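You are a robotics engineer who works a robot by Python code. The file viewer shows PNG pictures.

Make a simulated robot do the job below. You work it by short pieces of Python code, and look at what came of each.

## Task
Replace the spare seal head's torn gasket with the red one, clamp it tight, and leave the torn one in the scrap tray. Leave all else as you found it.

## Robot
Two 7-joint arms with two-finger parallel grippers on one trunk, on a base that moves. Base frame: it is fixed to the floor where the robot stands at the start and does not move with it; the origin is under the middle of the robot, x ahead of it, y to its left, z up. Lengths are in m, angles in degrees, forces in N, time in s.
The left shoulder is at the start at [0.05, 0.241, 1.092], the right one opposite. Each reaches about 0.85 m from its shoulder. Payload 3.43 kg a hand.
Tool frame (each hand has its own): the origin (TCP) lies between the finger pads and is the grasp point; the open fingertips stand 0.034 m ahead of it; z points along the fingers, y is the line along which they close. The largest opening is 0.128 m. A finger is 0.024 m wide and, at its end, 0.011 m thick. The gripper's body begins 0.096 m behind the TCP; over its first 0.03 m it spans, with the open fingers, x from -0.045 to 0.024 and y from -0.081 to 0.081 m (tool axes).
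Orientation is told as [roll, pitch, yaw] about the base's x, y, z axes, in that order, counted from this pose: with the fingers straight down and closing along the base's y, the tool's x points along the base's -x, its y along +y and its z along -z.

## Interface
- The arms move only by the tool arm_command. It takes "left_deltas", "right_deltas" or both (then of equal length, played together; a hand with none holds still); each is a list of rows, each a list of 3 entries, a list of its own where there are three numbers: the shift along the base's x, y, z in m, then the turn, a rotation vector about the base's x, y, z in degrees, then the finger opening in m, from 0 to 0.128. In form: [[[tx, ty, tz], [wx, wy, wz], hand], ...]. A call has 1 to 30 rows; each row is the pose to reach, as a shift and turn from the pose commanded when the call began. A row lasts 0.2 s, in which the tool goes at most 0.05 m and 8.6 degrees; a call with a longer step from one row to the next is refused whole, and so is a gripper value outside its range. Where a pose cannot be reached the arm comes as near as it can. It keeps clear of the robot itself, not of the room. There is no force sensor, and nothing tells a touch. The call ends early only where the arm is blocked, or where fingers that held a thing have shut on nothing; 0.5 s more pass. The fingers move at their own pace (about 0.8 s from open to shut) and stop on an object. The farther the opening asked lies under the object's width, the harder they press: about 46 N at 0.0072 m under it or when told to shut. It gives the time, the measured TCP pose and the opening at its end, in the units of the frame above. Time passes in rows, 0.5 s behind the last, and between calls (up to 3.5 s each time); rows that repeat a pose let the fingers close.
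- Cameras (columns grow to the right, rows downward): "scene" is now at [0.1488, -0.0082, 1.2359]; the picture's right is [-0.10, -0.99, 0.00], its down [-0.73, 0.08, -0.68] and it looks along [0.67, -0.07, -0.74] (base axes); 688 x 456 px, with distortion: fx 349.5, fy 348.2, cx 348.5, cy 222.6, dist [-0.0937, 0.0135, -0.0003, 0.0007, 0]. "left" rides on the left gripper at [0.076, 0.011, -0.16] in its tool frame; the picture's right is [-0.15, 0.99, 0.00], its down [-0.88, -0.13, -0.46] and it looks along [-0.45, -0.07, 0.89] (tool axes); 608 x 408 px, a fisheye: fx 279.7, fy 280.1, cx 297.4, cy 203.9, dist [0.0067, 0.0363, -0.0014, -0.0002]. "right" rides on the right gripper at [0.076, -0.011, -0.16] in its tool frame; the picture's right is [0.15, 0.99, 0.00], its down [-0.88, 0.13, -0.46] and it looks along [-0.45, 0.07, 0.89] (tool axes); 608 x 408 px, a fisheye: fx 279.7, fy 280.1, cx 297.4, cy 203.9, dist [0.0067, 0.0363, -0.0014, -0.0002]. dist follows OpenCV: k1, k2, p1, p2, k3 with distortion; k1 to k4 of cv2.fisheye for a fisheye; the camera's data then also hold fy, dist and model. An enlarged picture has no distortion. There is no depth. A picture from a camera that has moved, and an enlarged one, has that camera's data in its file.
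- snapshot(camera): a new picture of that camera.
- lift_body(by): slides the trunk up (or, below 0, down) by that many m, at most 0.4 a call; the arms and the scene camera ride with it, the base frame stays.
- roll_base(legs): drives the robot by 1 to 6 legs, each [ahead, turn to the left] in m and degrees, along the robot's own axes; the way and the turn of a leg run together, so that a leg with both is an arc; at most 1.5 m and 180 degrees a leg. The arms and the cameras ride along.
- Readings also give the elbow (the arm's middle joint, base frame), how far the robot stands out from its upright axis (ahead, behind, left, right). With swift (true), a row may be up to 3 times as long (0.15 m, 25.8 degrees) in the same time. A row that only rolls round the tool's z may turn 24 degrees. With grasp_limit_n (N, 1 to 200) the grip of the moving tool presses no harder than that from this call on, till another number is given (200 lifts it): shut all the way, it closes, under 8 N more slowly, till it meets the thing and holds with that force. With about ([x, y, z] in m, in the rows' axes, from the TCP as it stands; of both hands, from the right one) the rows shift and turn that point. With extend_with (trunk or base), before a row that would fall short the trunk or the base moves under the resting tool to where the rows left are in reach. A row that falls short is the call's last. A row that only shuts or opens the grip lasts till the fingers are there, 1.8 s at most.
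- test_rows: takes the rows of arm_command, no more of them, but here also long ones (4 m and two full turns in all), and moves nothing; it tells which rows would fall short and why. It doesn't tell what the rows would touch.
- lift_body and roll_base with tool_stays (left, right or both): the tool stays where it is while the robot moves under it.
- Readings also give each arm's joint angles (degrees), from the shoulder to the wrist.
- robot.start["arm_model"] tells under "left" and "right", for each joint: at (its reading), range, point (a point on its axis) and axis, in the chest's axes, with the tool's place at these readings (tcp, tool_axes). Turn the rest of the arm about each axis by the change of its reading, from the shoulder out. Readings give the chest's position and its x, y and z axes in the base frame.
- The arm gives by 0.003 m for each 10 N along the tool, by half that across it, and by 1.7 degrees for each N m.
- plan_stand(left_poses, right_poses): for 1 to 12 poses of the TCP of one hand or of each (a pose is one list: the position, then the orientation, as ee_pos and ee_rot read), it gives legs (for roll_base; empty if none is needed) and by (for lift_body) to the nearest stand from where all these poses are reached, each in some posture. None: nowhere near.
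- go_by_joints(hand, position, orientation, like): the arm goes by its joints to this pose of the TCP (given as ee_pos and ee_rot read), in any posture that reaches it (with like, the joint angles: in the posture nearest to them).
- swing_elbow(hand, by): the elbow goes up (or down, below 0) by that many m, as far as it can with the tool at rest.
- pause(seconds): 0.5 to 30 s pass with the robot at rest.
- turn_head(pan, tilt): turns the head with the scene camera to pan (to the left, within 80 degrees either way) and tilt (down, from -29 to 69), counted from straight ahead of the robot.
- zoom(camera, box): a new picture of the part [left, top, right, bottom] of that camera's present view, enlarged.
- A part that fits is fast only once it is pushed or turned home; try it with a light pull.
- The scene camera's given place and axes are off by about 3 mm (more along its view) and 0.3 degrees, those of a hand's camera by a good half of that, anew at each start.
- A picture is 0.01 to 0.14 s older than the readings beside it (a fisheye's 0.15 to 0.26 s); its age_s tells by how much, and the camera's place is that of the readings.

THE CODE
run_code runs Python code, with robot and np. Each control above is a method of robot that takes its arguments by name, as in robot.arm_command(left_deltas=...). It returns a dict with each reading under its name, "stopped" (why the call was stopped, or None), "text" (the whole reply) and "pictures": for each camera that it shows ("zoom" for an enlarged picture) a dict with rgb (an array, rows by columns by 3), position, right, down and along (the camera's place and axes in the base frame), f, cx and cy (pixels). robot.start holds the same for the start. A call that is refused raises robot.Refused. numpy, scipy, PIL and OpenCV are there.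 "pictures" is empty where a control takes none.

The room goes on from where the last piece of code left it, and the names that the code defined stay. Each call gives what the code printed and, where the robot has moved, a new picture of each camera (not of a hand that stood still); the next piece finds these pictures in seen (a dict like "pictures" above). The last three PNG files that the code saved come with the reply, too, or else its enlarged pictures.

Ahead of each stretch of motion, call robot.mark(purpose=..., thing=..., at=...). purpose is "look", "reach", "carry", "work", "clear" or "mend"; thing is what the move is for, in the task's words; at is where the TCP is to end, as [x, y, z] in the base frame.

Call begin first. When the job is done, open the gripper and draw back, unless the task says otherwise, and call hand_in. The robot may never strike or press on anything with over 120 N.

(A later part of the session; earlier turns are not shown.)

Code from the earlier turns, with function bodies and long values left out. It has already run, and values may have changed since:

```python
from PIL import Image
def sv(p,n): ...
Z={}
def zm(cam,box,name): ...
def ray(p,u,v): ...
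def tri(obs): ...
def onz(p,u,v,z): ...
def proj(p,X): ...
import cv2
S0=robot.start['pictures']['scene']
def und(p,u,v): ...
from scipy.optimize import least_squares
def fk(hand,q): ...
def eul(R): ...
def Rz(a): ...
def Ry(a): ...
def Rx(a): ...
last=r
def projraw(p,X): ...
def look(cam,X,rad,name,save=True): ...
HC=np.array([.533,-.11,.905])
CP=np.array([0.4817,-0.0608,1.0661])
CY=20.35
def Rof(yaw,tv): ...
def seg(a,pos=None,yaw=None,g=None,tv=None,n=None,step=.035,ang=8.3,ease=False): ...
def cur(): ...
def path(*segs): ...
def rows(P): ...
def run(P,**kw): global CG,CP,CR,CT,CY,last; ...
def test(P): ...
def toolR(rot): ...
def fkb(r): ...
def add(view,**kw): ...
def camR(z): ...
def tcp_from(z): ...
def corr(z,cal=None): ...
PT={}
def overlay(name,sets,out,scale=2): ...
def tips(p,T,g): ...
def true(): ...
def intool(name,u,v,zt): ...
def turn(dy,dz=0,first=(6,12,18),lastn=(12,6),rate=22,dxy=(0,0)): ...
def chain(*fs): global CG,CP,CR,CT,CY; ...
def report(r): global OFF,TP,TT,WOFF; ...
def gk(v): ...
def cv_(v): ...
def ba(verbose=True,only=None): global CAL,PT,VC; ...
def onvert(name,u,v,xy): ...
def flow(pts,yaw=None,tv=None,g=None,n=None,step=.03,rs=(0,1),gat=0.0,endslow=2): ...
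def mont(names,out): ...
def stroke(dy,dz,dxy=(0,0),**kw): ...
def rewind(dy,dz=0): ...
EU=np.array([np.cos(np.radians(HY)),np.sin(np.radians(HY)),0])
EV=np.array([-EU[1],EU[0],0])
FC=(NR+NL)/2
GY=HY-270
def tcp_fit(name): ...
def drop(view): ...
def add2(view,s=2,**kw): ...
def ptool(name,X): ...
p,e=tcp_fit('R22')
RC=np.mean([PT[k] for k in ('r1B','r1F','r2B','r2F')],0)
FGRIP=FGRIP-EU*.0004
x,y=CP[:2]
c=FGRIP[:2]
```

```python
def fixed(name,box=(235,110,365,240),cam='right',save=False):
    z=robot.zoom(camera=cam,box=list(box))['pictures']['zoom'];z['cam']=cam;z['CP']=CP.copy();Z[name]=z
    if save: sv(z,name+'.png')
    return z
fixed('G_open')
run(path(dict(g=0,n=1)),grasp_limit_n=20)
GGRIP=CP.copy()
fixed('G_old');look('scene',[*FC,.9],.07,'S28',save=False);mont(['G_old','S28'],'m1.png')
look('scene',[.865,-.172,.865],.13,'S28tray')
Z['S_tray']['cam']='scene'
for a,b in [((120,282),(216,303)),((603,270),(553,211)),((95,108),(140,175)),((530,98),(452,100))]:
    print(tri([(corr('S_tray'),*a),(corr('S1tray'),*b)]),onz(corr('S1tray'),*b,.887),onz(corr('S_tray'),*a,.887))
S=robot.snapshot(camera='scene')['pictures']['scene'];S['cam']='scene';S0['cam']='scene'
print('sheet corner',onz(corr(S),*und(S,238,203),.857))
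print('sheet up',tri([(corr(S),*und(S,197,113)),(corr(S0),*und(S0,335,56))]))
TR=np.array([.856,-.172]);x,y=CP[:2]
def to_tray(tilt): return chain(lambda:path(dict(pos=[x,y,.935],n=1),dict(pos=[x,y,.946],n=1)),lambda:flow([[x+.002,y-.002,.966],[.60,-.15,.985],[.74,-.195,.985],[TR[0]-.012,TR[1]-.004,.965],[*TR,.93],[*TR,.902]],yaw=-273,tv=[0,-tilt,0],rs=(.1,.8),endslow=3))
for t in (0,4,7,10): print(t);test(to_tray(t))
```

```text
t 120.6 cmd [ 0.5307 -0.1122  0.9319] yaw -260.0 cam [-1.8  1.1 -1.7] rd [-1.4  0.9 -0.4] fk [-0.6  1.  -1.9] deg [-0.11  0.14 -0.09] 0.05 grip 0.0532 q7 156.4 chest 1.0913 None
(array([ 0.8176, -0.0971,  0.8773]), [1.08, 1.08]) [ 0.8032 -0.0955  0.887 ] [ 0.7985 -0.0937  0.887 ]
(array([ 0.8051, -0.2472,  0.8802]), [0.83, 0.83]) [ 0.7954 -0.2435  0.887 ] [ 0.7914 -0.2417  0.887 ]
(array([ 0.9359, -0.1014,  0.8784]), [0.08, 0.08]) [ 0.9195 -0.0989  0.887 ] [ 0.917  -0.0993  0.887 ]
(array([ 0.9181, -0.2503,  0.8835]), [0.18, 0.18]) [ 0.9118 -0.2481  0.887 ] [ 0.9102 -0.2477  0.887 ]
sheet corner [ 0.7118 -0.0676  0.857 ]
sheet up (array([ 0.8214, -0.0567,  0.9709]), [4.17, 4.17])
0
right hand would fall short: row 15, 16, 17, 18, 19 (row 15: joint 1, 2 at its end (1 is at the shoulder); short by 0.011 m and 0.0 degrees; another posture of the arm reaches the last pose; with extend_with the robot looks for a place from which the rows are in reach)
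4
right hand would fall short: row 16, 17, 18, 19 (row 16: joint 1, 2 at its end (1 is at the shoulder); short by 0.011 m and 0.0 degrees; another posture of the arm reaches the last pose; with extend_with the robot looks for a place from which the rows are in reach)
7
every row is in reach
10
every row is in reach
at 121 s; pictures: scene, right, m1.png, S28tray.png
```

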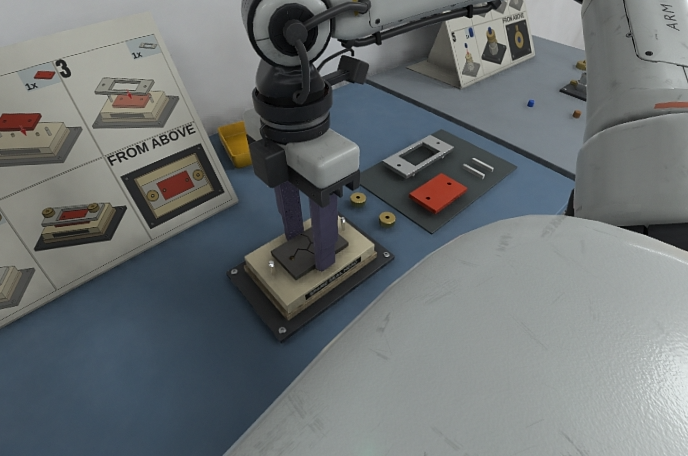

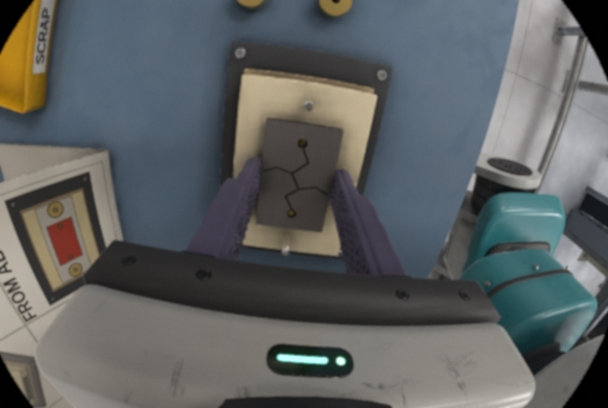

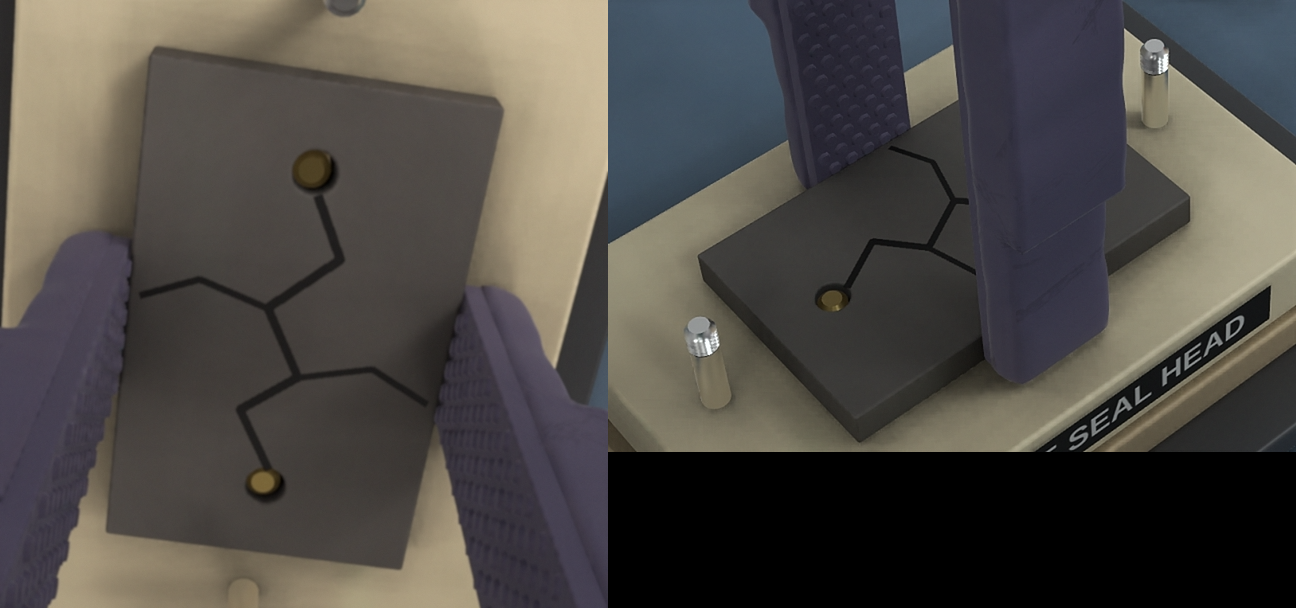

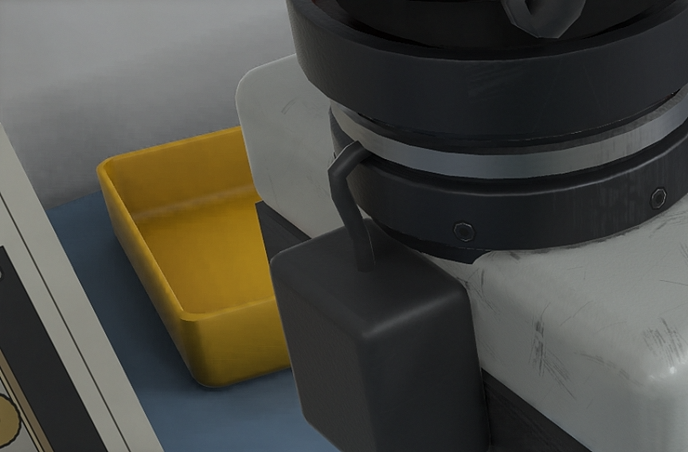

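```python
TR=np.array([.855,-.173]);x,y=CP[:2]
robot.mark(purpose='carry',thing='torn gasket (to the scrap tray)',at=[*map(float,TR),.901])
run(chain(lambda:path(dict(pos=[x+.0004,y,.935],n=1),dict(pos=[x+.0004,y,.946],n=1)),lambda:flow([[x+.002,y-.002,.968],[.60,-.15,.987],[.74,-.19,.985],[TR[0]-.014,TR[1]-.003,.962],[*TR,.93],[*TR,.9028]],yaw=-273,tv=[0,-9,0],rs=(.1,.8),endslow=3)))
look('right',[.86,-.173,.87],.11,'R29',save=False);look('scene',[.86,-.173,.88],.13,'S29',save=False);mont(['R29','S29'],'m1.png')
look('scene',HC,.09,'S29h');look('scene',[.548,-.352,.875],.07,'S29r');pass
```

```text
t 124.8 cmd [ 0.855  -0.173   0.9028] yaw -273.0 cam [-1.   3.2 -1. ] rd [-0.7  1.1  0.5] fk [-0.   1.2 -0.6] deg [0.08 0.23 0.31] 0.2 grip 0.0532 q7 114.7 chest 1.0908 None
at 125 s; pictures: scene, right, m1.png, S29h.png, S29r.png
```

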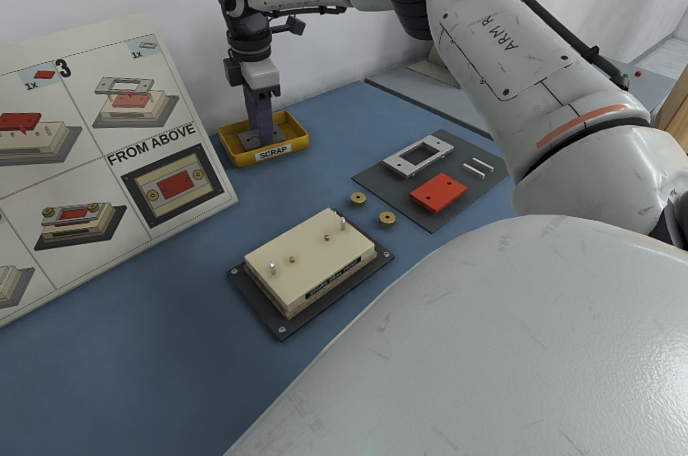

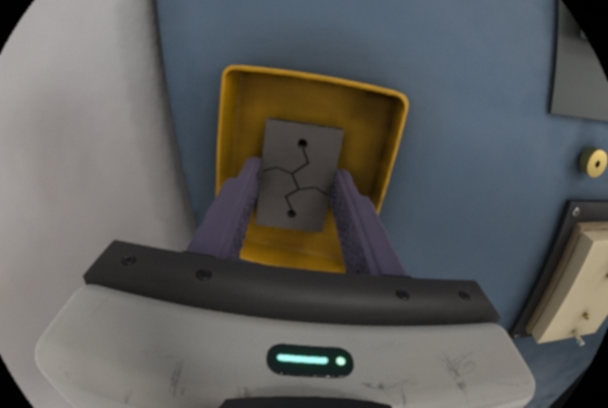

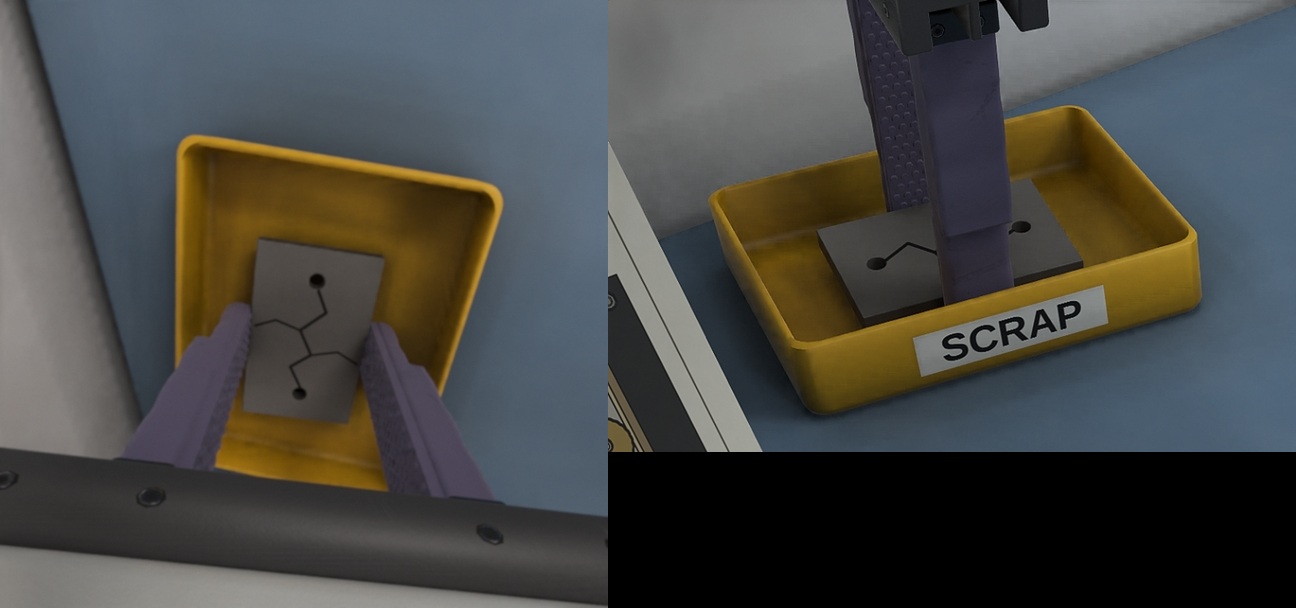

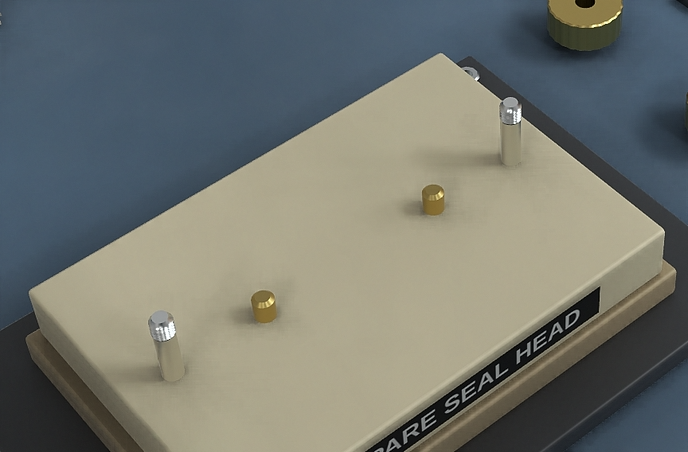

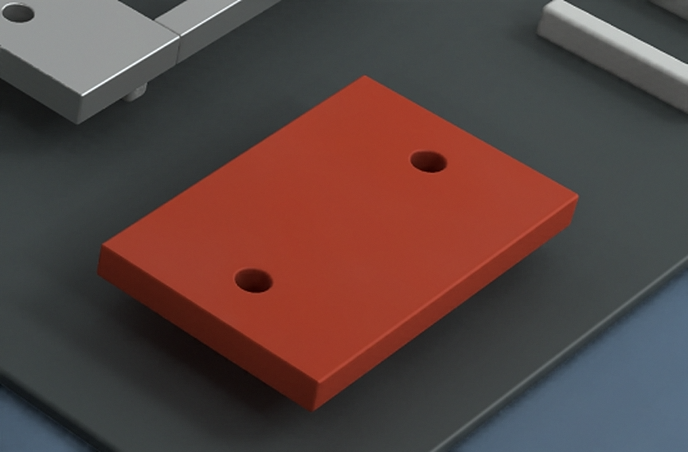

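```python
robot.mark(purpose='clear',thing='torn gasket',at=[.848,-.174,.95])
run(path(dict(pos=CP-[0,0,.0015],n=1),dict(g=.067,n=1)))
RG=np.mean([PT[k] for k in ('rhR','rhL')],0);c=RG[:2]+[.001,-.0008]
robot.mark(purpose='reach',thing='red gasket',at=[float(RG[0]),float(RG[1]),.906])
run(flow([[.851,-.173,.93],[.835,-.18,.965],[.70,-.27,.985],[c[0]+.015,c[1]+.008,.96],[*c,.935],[*c,.9068]],yaw=GY+.1,tv=[0,0,0],rs=(.2,.85),endslow=3))
fixed('G_red0');look('scene',[*RG[:2],.875],.07,'S30',save=False);mont(['G_open','G_red0','S30'],'m1.png');look('scene',[.86,-.173,.88],.13,'S30t');pass
```

```text
t 125.7 cmd [ 0.855  -0.173   0.9013] yaw -273.0 cam [0.2 3.1 3. ] rd [0.7 2.5 3.3] fk [0.8 1.5 2.3] deg [ 0.    0.41 -0.16] -0.1 grip 0.067 q7 114.8 chest 1.0907 None
t 130.2 cmd [ 0.5492 -0.3529  0.9068] yaw -259.8 cam [-1.1  2.8 -0.9] rd [-0.2  1.3 -0.5] fk [ 0.3  0.7 -1.2] deg [ 0.06  0.04 -0.34] -0.35 grip 0.067 q7 113.1 chest 1.0905 None
at 130 s; pictures: scene, right, m1.png, S30t.png
```

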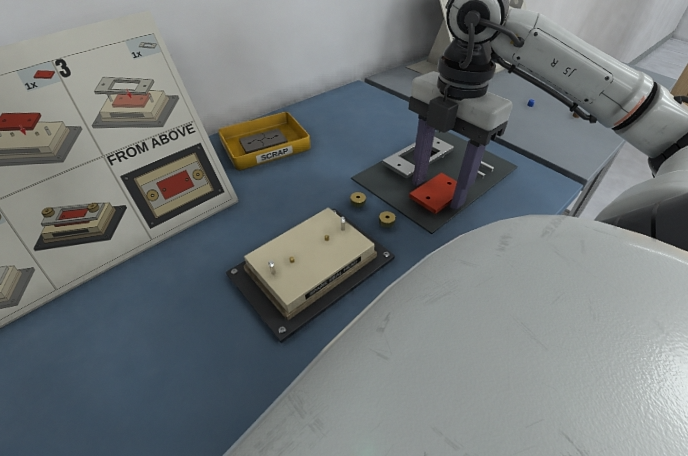

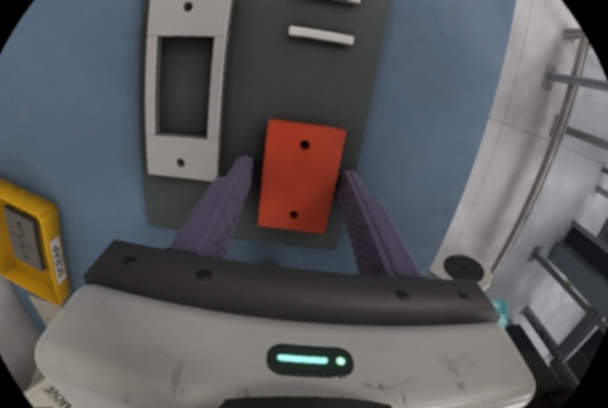

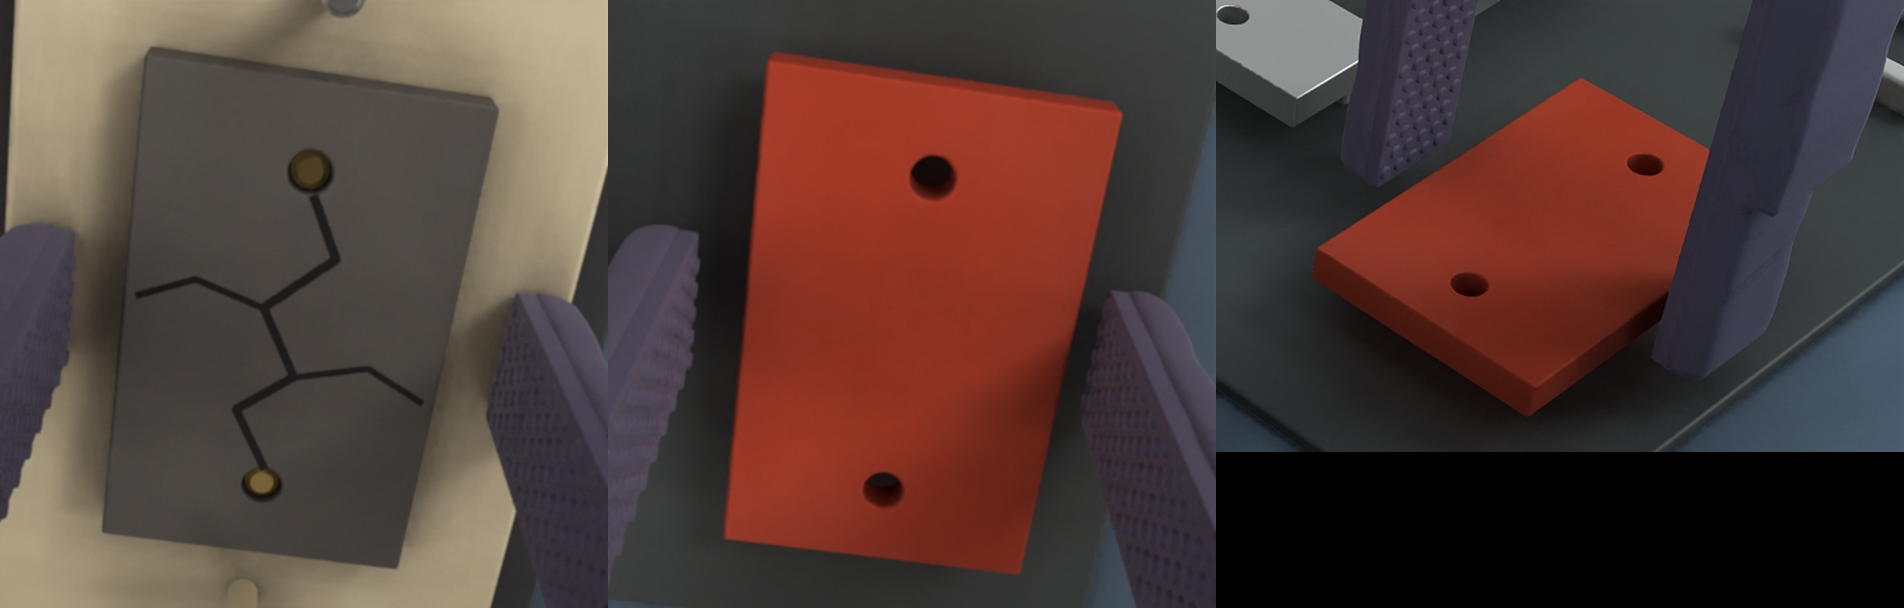

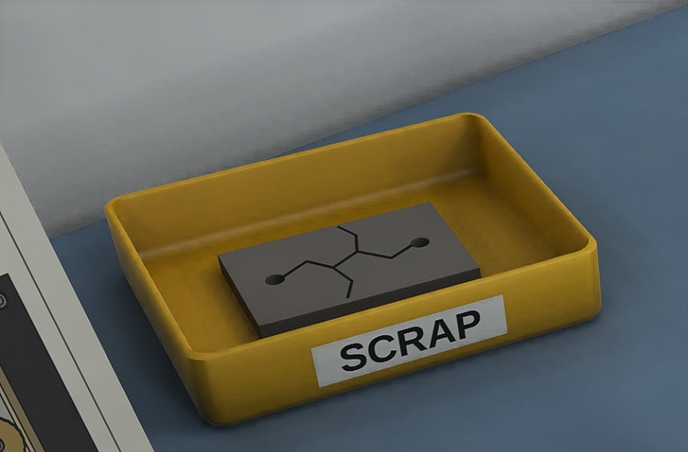

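```python
run(path(dict(pos=CP-EU*.0016+EV*.0006,yaw=CY+.25,g=.06,n=1),dict(g=0,n=1)),grasp_limit_n=25)
fixed('G_red1');mont(['G_old','G_red1'],'m1.png')
from scipy.ndimage import map_coordinates,gaussian_filter
def circ(name,u,v,rad,zt,span=.25,arc=(0,360),show=False):
    """fit a circle lying in a plane square to the tool's z, to the edges in a hand picture; tool frame"""
    z=Z[name];p,T=tcp_from(z);cam=corr(z);im=gaussian_filter(z['rgb'].astype(float),(1,1,0))
    c=intool(name,u,v,zt)[:2].copy();an=np.radians(np.linspace(arc[0],arc[1],72,endpoint=False));D=np.stack([np.cos(an),np.sin(an)],1);r=rad
    for it in range(3):
        rr=r*np.linspace(1-span,1+span,41);E=[]
        for d in D:
            X=np.c_[c+rr[:,None]*d,np.full(len(rr),zt)]@T.T+p;q=proj(cam,X)
            s=np.stack([map_coordinates(im[...,k],[q[:,1],q[:,0]],order=1) for k in range(3)],1)
            g=np.linalg.norm(np.gradient(gaussian_filter(s,(1.5,0)),axis=0),axis=1);E.append(c+rr[np.argmax(g)]*d)
        E=np.array(E);s=least_squares(lambda a:(np.linalg.norm(E*1000-a[:2],axis=1)-a[2]),np.r_[c,r]*1000,loss='cauchy',f_scale=.08);c=s.x[:2]/1000;r=s.x[2]/1000;span*=.7
    return np.round(s.x,2),round(float(np.median(abs(s.fun))),2)
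for n in ('G_open','G_old','G_red1'): print(n,circ(n,314,172,.0036,.03),circ(n,264,484,.0036,.03))
```

```text
t 131.5 cmd [ 0.5475 -0.3526  0.9068] yaw -259.6 cam [ 0.1  3.1 -0.5] rd [ 0.   1.2 -0.7] fk [ 1.   0.7 -1.5] deg [-0.09  0.03 -0.06] 0.0 grip 0.0531 q7 112.8 chest 1.0905 None
G_open (array([27.79, -0.9 ,  3.52]), 0.04) (array([-28.58,  -0.83,   3.54]), 0.04)
G_old (array([27.84, -0.21,  3.55]), 0.06) (array([-28.65,  -0.18,   3.56]), 0.06)
G_red1 (array([ 2.767e+01, -1.000e-02,  3.540e+00]), 0.04) (array([-28.94,  -0.28,   3.54]), 0.03)
at 132 s; pictures: scene, right, m1.png
```

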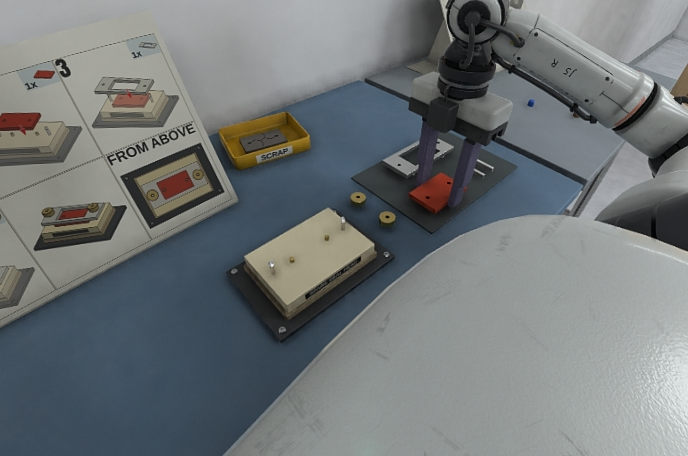

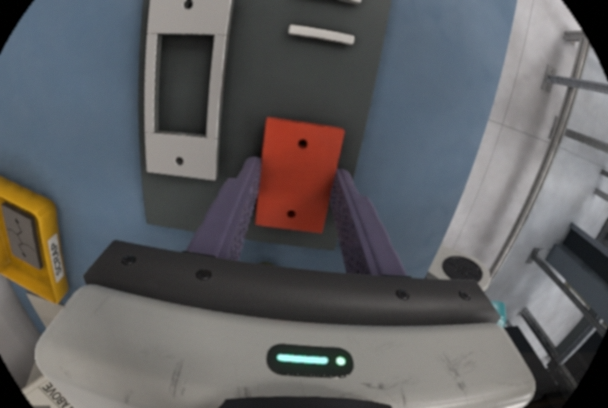

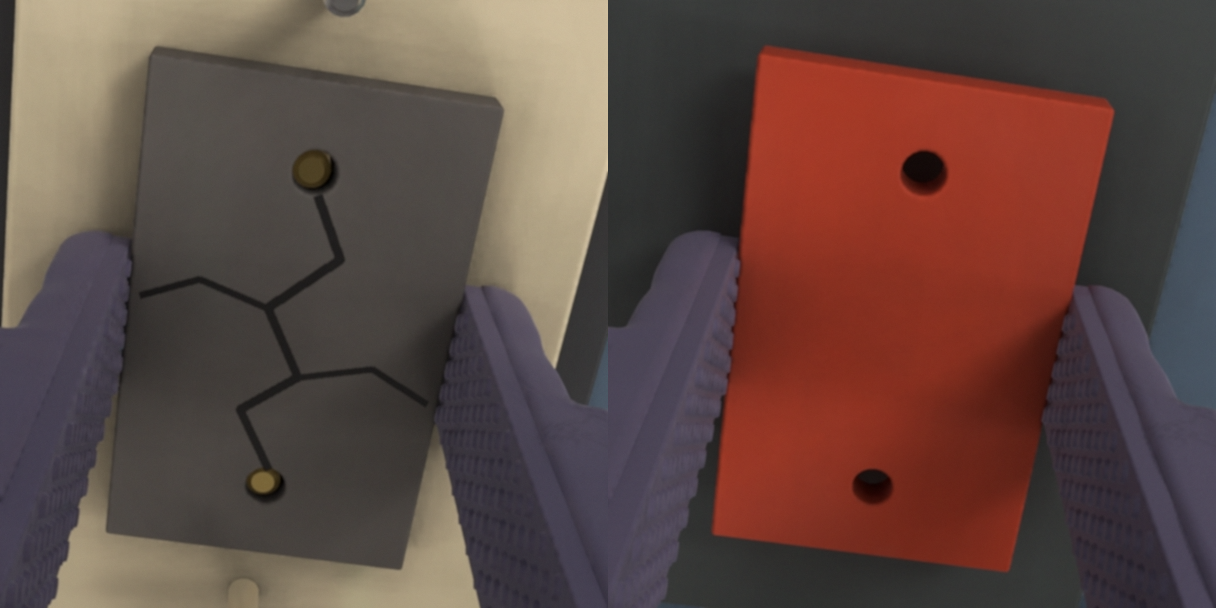

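```python
GT=GGRIP-EV*.00023+EU*.00072;c=GT[:2];x,y=CP[:2]
robot.mark(purpose='carry',thing='red gasket (onto the pins)',at=[*map(float,FC),.930])
run(flow([[x,y,.93],[x-.003,y+.025,.968],[.54,-.22,.987],[c[0]+.002,c[1]-.012,.978],[*c,.96],[*c,GT[2]+.0095]],yaw=GY+.25,endslow=3))
fixed('G_red2');look('right',[*FC,.90],.07,'R31',save=False);look('scene',[*FC,.9],.07,'S31',save=False);overlay('R31',[],'a.png');overlay('S31',[],'b.png')
print(circ('G_red2',314,172,.0036,.03),circ('G_red2',264,484,.0036,.03))
```

```text
t 134.7 cmd [ 0.5314 -0.1123  0.9414] yaw -259.7 cam [-2.   1.3 -1.3] rd [-1.   0.6 -0.6] fk [-0.3  0.4 -1.8] deg [ 0.11 -0.    0.14] 0.1 grip 0.0531 q7 157.8 chest 1.091 None
(array([ 2.772e+01, -2.000e-02,  3.570e+00]), 0.04) (array([-28.98,  -0.25,   3.55]), 0.06)
at 135 s; pictures: scene, right, a.png, b.png
```

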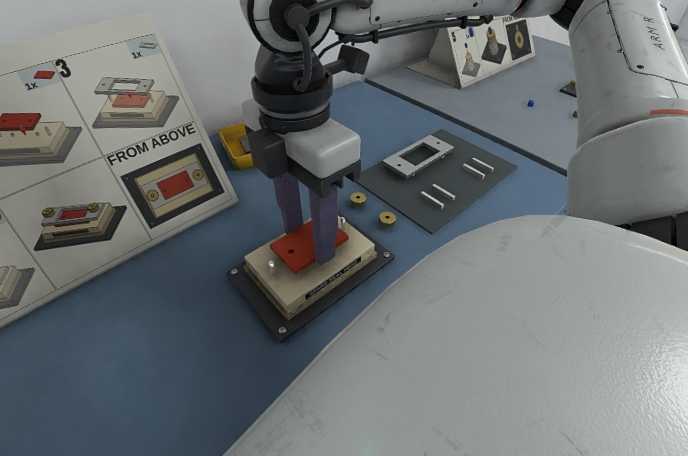

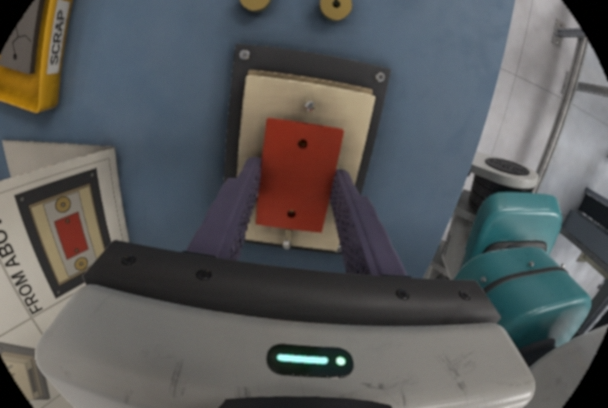

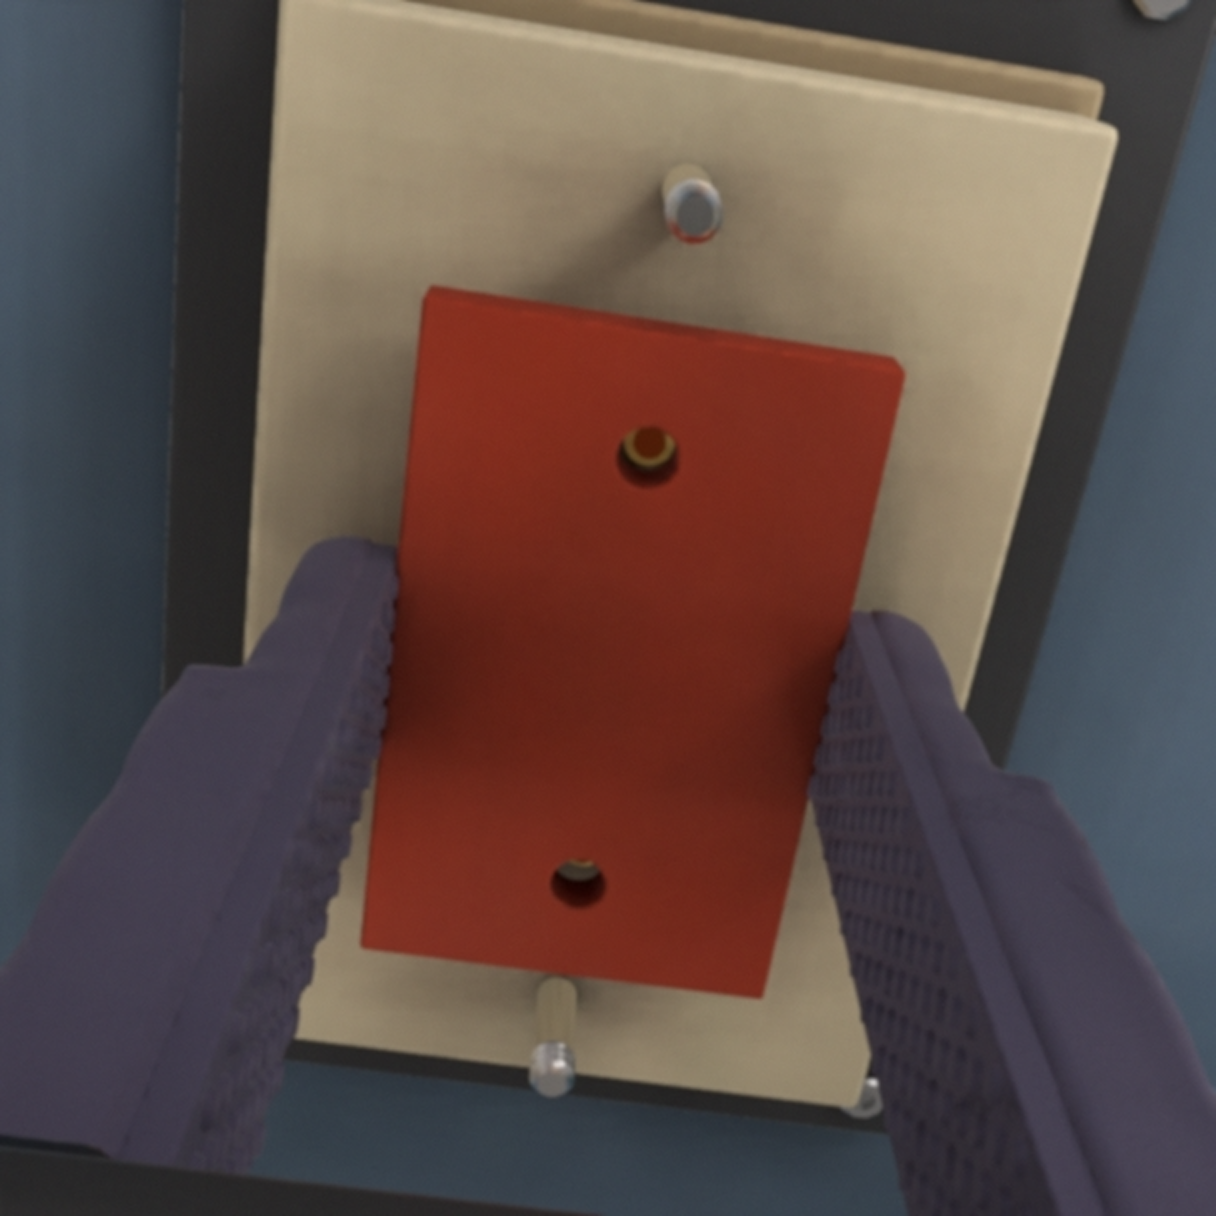

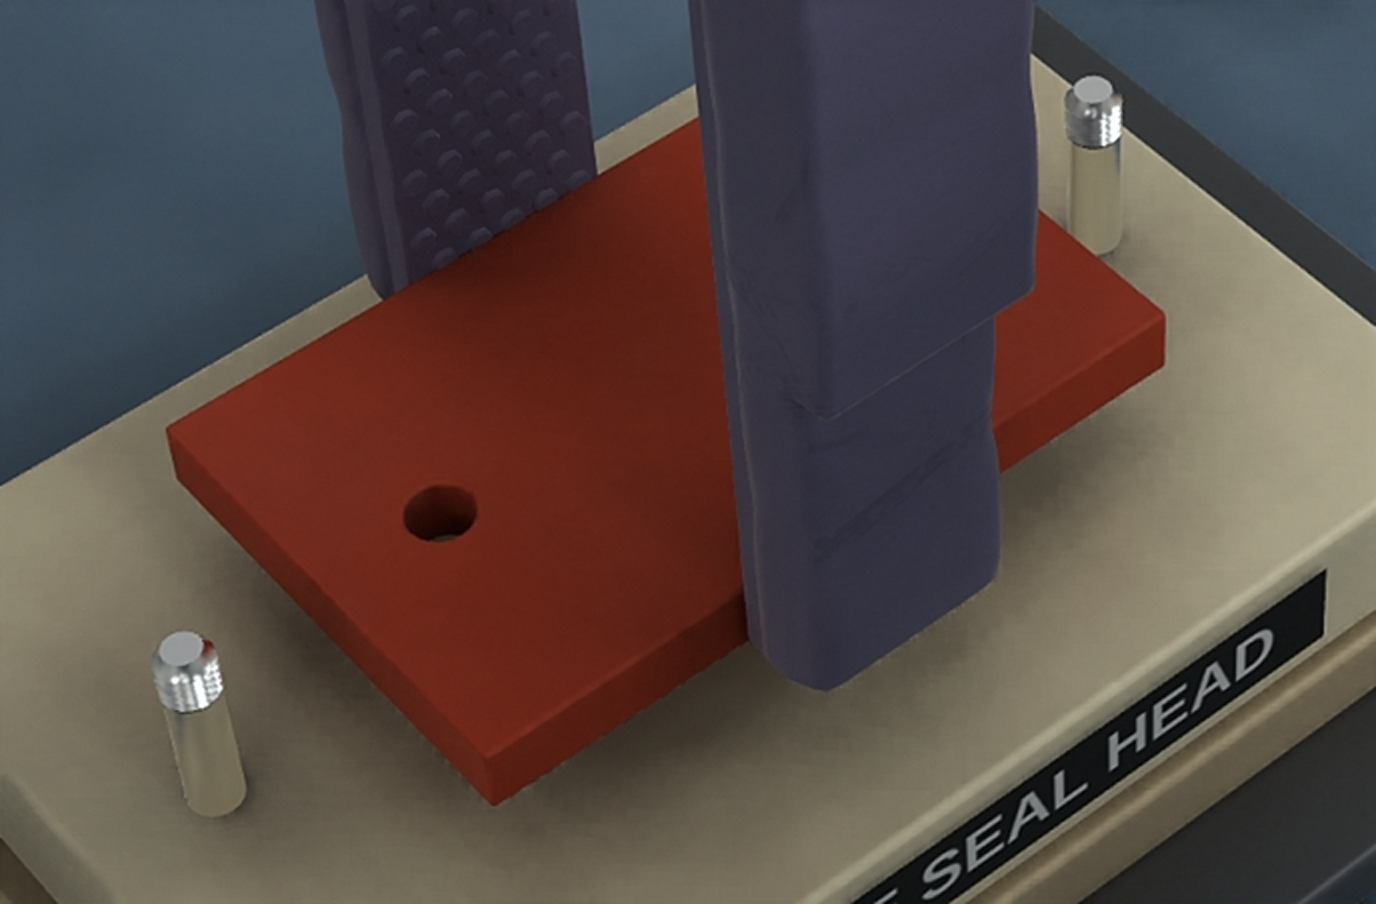

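```python
def it2(name,u,v,zt): return np.round(intool(name,(u+.5)/2-.5,(v+.5)/2-.5,zt)*1000,2)
pin=it2('R31',649,442,.0405);sR=it2('R31',693,212,.0257);sL=it2('R31',552,1076,.0257)
print(pin,sR,sL,(sR+sL)/2)
assert abs(pin[0]-27.7)<.9 and abs(pin[1])<.9
d=(np.array([pin[0]-27.72,pin[1]+.02])+np.array([(sR+sL)[0]/2+.63,(sR+sL)[1]/2+.14]))/2000;print(d)
c=CP-EV*d[0]-EU*d[1]
run(path(dict(pos=[c[0],c[1],GT[2]+.007],n=1),dict(pos=[c[0],c[1],GT[2]-.0012],n=4)))
fixed('G_red3');look('scene',[*FC,.9],.07,'S32',save=False);mont(['G_red3','S32'],'m1.png')
print(circ('G_red3',314,172,.0036,.03),circ('G_red3',264,484,.0036,.03))
```

```text
[26.84  0.47 40.5 ] [55.28  0.39 25.7 ] [-56.6    0.08  25.7 ] [-0.66   0.235 25.7  ]
[-0.000455   0.0004325]
t 135.8 cmd [ 0.5309 -0.1119  0.9307] yaw -259.7 cam [-0.3  1.4  4.8] rd [-0.7  1.   6.1] fk [0.1 0.6 4.7] deg [ 0.05 -0.19  0.06] 0.1 grip 0.0531 q7 157.9 chest 1.0914 None
(array([ 2.769e+01, -2.000e-02,  3.560e+00]), 0.04) (array([-28.96,  -0.25,   3.56]), 0.04)
at 136 s; pictures: scene, right, m1.png
```

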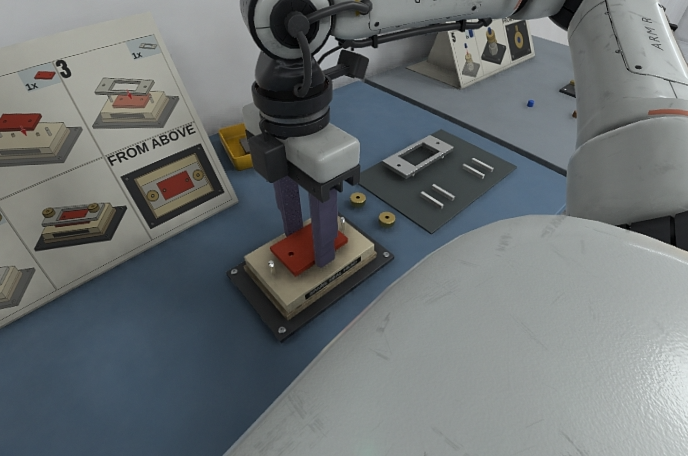

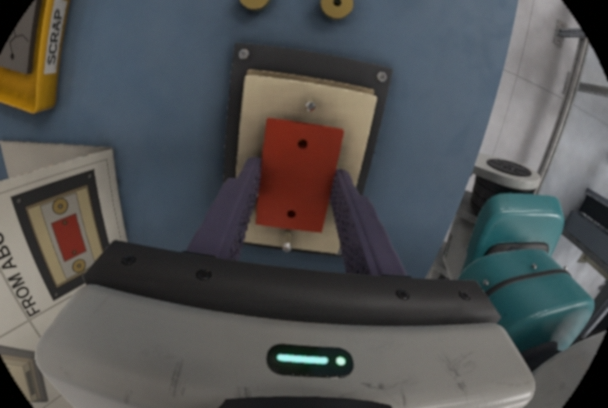

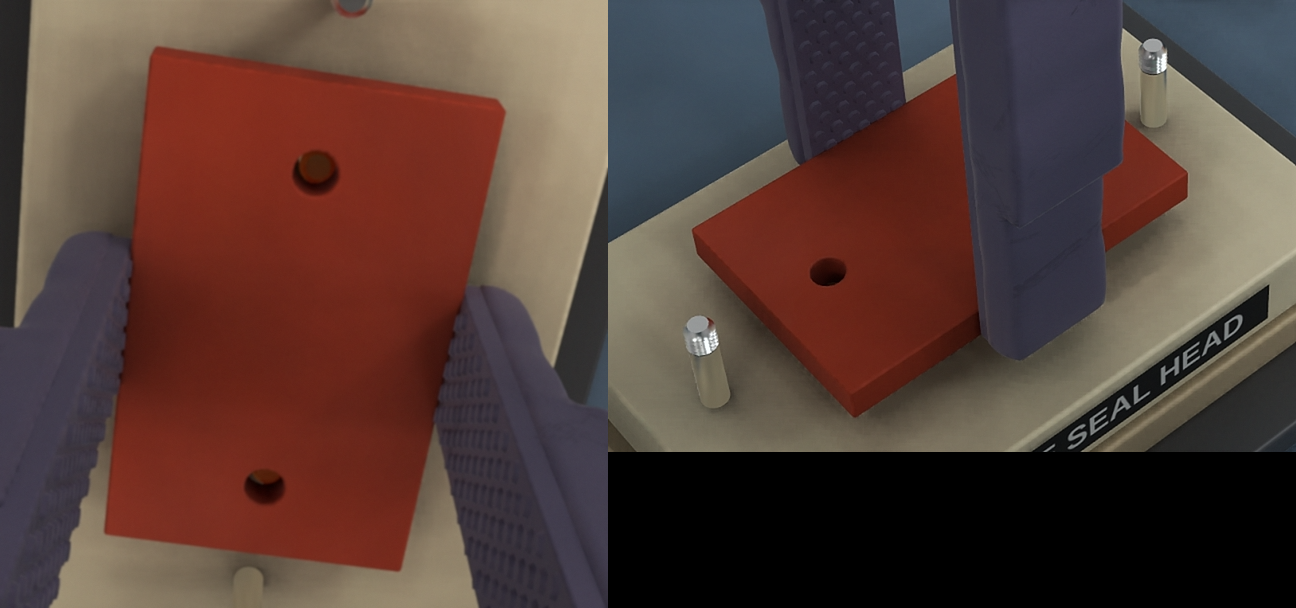

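```python
fixed('G4R',box=(280,120,326,166));fixed('G4L',box=(268,190,314,236));look('right',[*FC,.90],.07,'R33',save=False);look('scene',[*FC,.9],.07,'S33',save=False)
def gam(a,g=.55): return (255*(a/255.)**g).astype(np.uint8)
def ring(name,c,r,zt):
    p,T=tcp_from(Z[name]);a=np.linspace(0,2*np.pi,40);return np.c_[c[0]+r*np.cos(a),c[1]+r*np.sin(a),np.full(40,zt)]@T.T+p
ims=[]
for n,c in (('G4R',(.02769,-.00002)),('G4L',(-.02896,-.00025))):
    im=gam(Z[n]['rgb']).copy()
    for r_,zt,col in ((.00355,.03,(0,255,0)),(.0019,.0363,(0,255,255))):
        cv2.polylines(im,[np.round(proj(corr(n),ring(n,c,r_,zt))*16).astype(np.int32)],True,col,1,cv2.LINE_AA,4)
    ims.append(im)
Image.fromarray(np.hstack(ims)).save('a.png');overlay('R33',[],'b.png');print(true()[0]-CP)
overlay('R27',[],'c.png')
```

```text
[-0.0003267   0.00142507  0.00478781]
at 136 s; pictures: a.png, b.png, c.png
```

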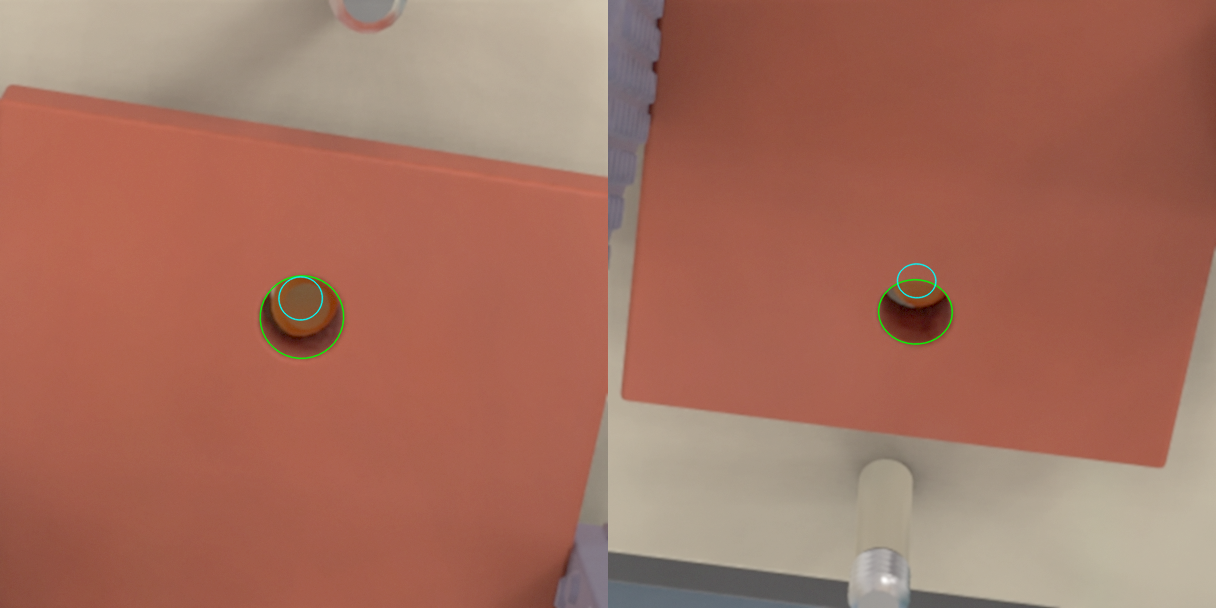

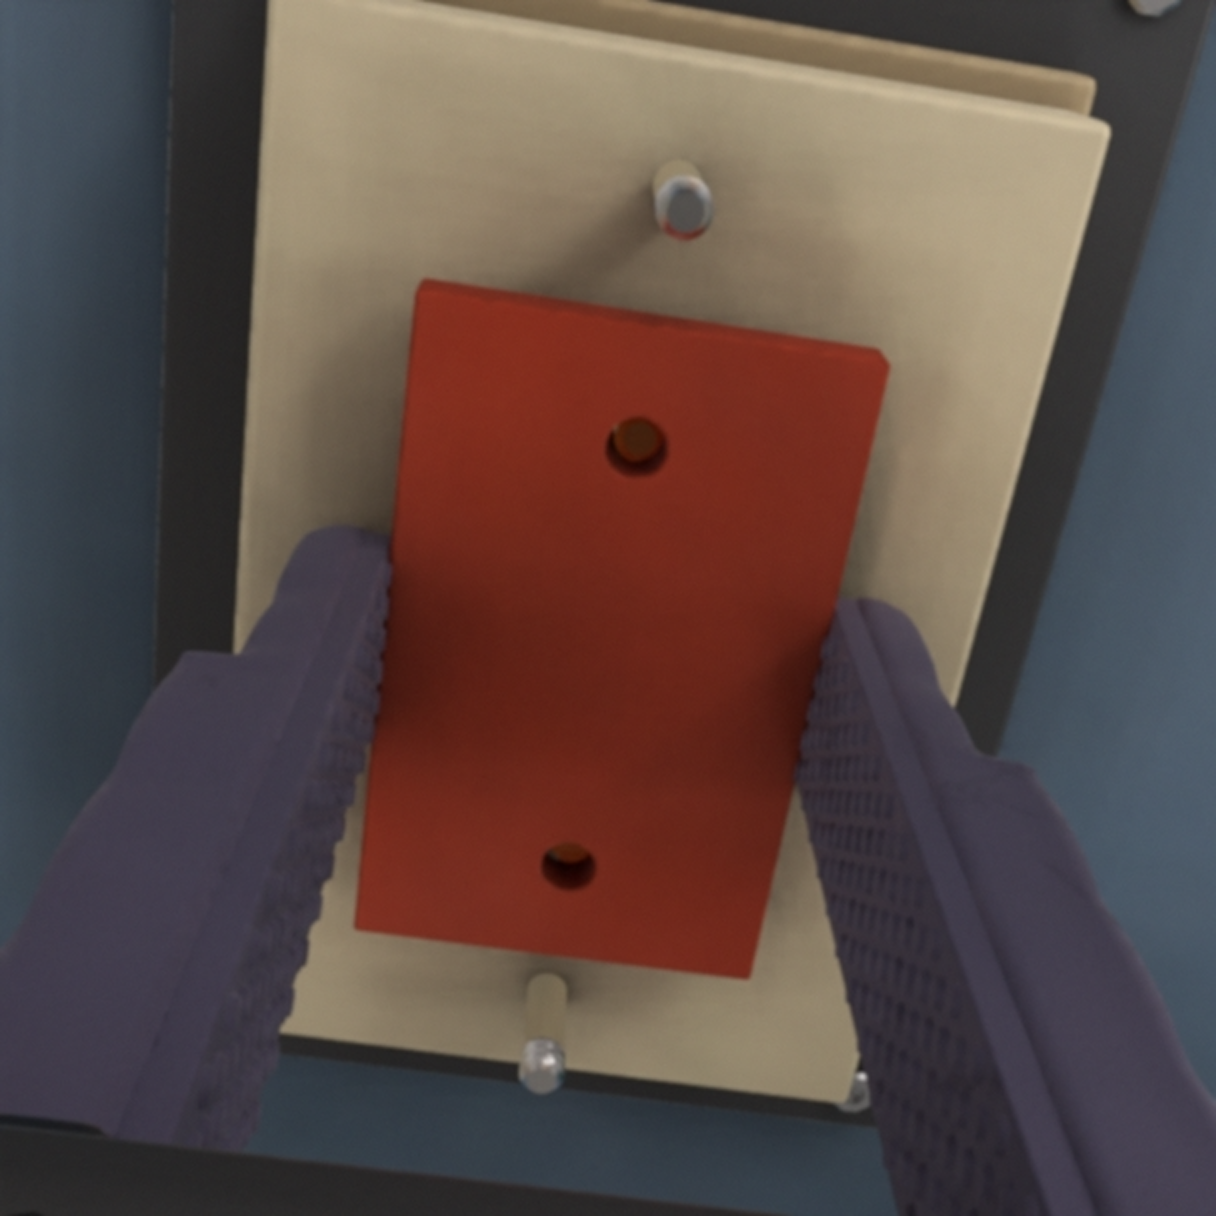

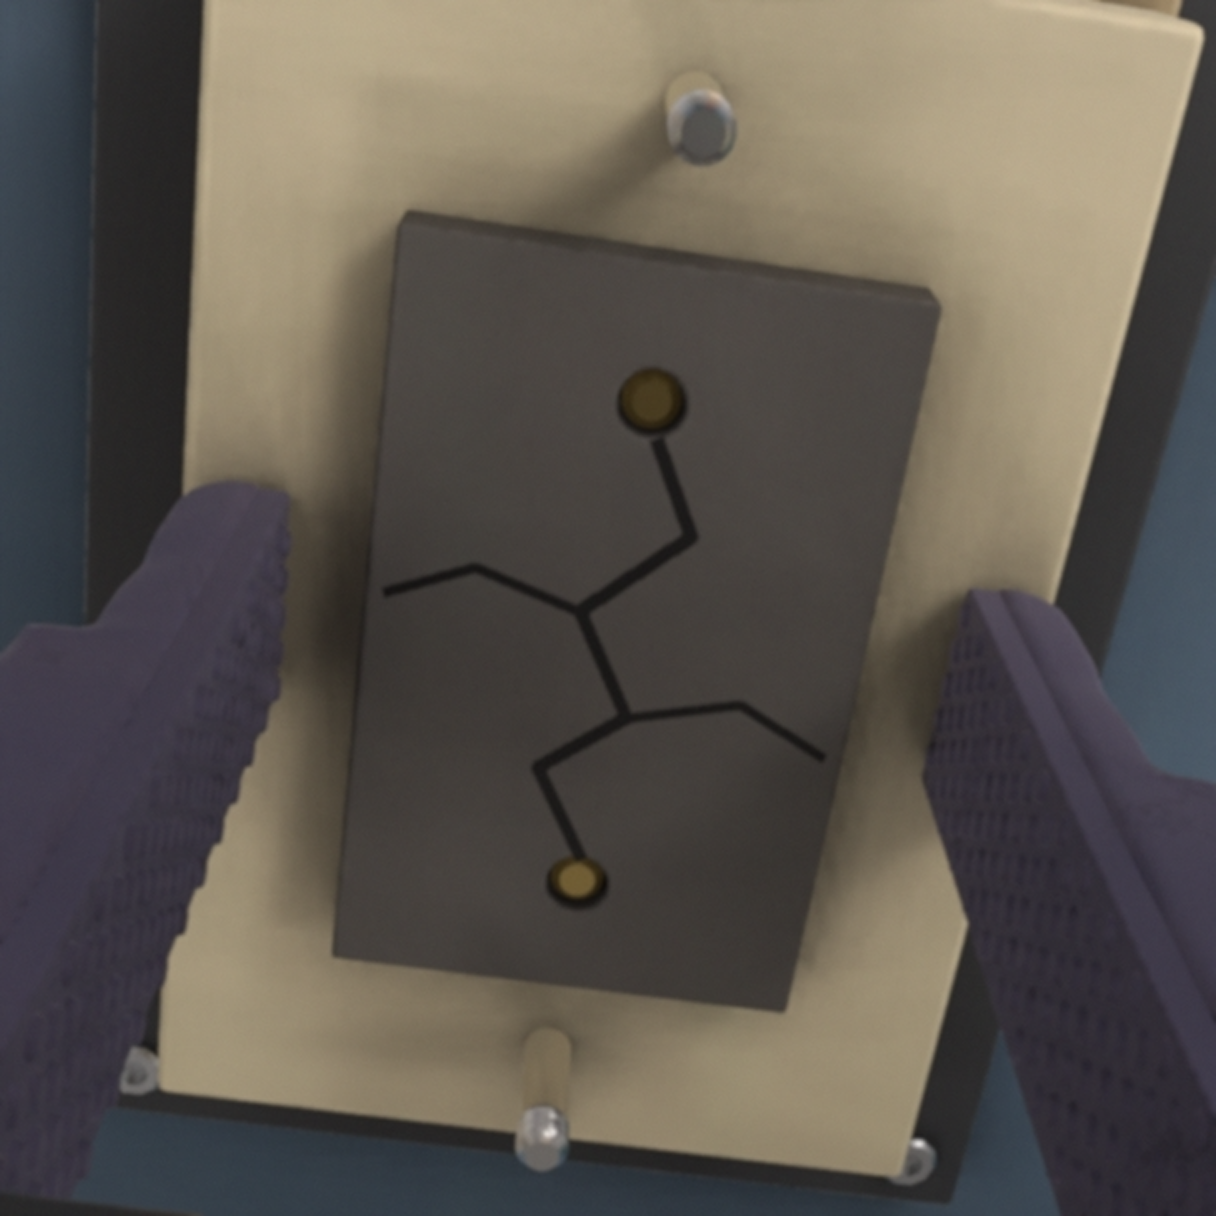

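```python
print('tmpl',it2('R27',703,130,.016),it2('R27',541,1150,.016),it2('R27',651,400,.031),it2('R27',576,880,.031))
print('now ',it2('R33',685,208,.0214),it2('R33',541,1075,.0214))
print(circ('G4R',304,300,.002,.0363),circ('R27',325,200,.002,.031),circ('R33',342,103,.003,.0234,arc=(100,300)),circ('R27',351,64,.003,.018,arc=(100,300)))
print(circ('R33',271,535,.003,.0234,arc=(90,270)),circ('R27',271,571,.003,.018,arc=(90,270)))
print(circ('R27',325,200,.0035,.03),circ('R27',288,440,.0035,.03),circ('R33',318,222,.0035,.03),circ('R33',284,432,.0035,.03))
```

```text
tmpl [56.07 -0.93 16.  ] [-56.12  -0.95  16.  ] [27.77 -0.98 31.  ] [-28.74  -0.97  31.  ]
now  [55.68  0.54 21.4 ] [-5.673e+01  2.000e-02  2.140e+01]
(array([27.3 ,  0.88,  2.36]), 0.06) (array([27.68, -0.89,  2.05]), 0.05) (array([55.52,  0.69,  3.24]), 0.04) (array([56.06, -0.88,  3.21]), 0.05)
(array([-58.43,   0.1 ,   2.77]), 0.07) (array([-57.5 ,  -0.84,   2.95]), 0.06)
(array([27.81, -0.92,  3.53]), 0.03) (array([-28.47,  -0.9 ,   3.55]), 0.05) (array([27.72, -0.05,  3.51]), 0.07) (array([-28.95,  -0.27,   3.52]), 0.07)
at 136 s; pictures: none, as the robot has not moved
```

```python
robot.mark(purpose='work',thing='red gasket (seat it on the pins)',at=[*map(float,FC),.930])
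c=CP-EU*.0007
run(path(dict(pos=[c[0],c[1],.9362],n=2),dict(pos=[c[0],c[1],GT[2]-.0012],n=4)))
fixed('G_red4');look('scene',[*FC,.9],.07,'S34',save=False);mont(['G_red4','S34'],'m1.png')
```

```text
t 137.2 cmd [ 0.5302 -0.1121  0.9307] yaw -259.7 cam [-0.5  2.3 -0.6] rd [-0.9  2.1 -0.6] fk [ 0.3  1.  -1.6] deg [ 0.07 -0.11  0.08] 0.2 grip 0.0531 q7 158.1 chest 1.0908 None
at 137 s; pictures: scene, right, m1.png
```

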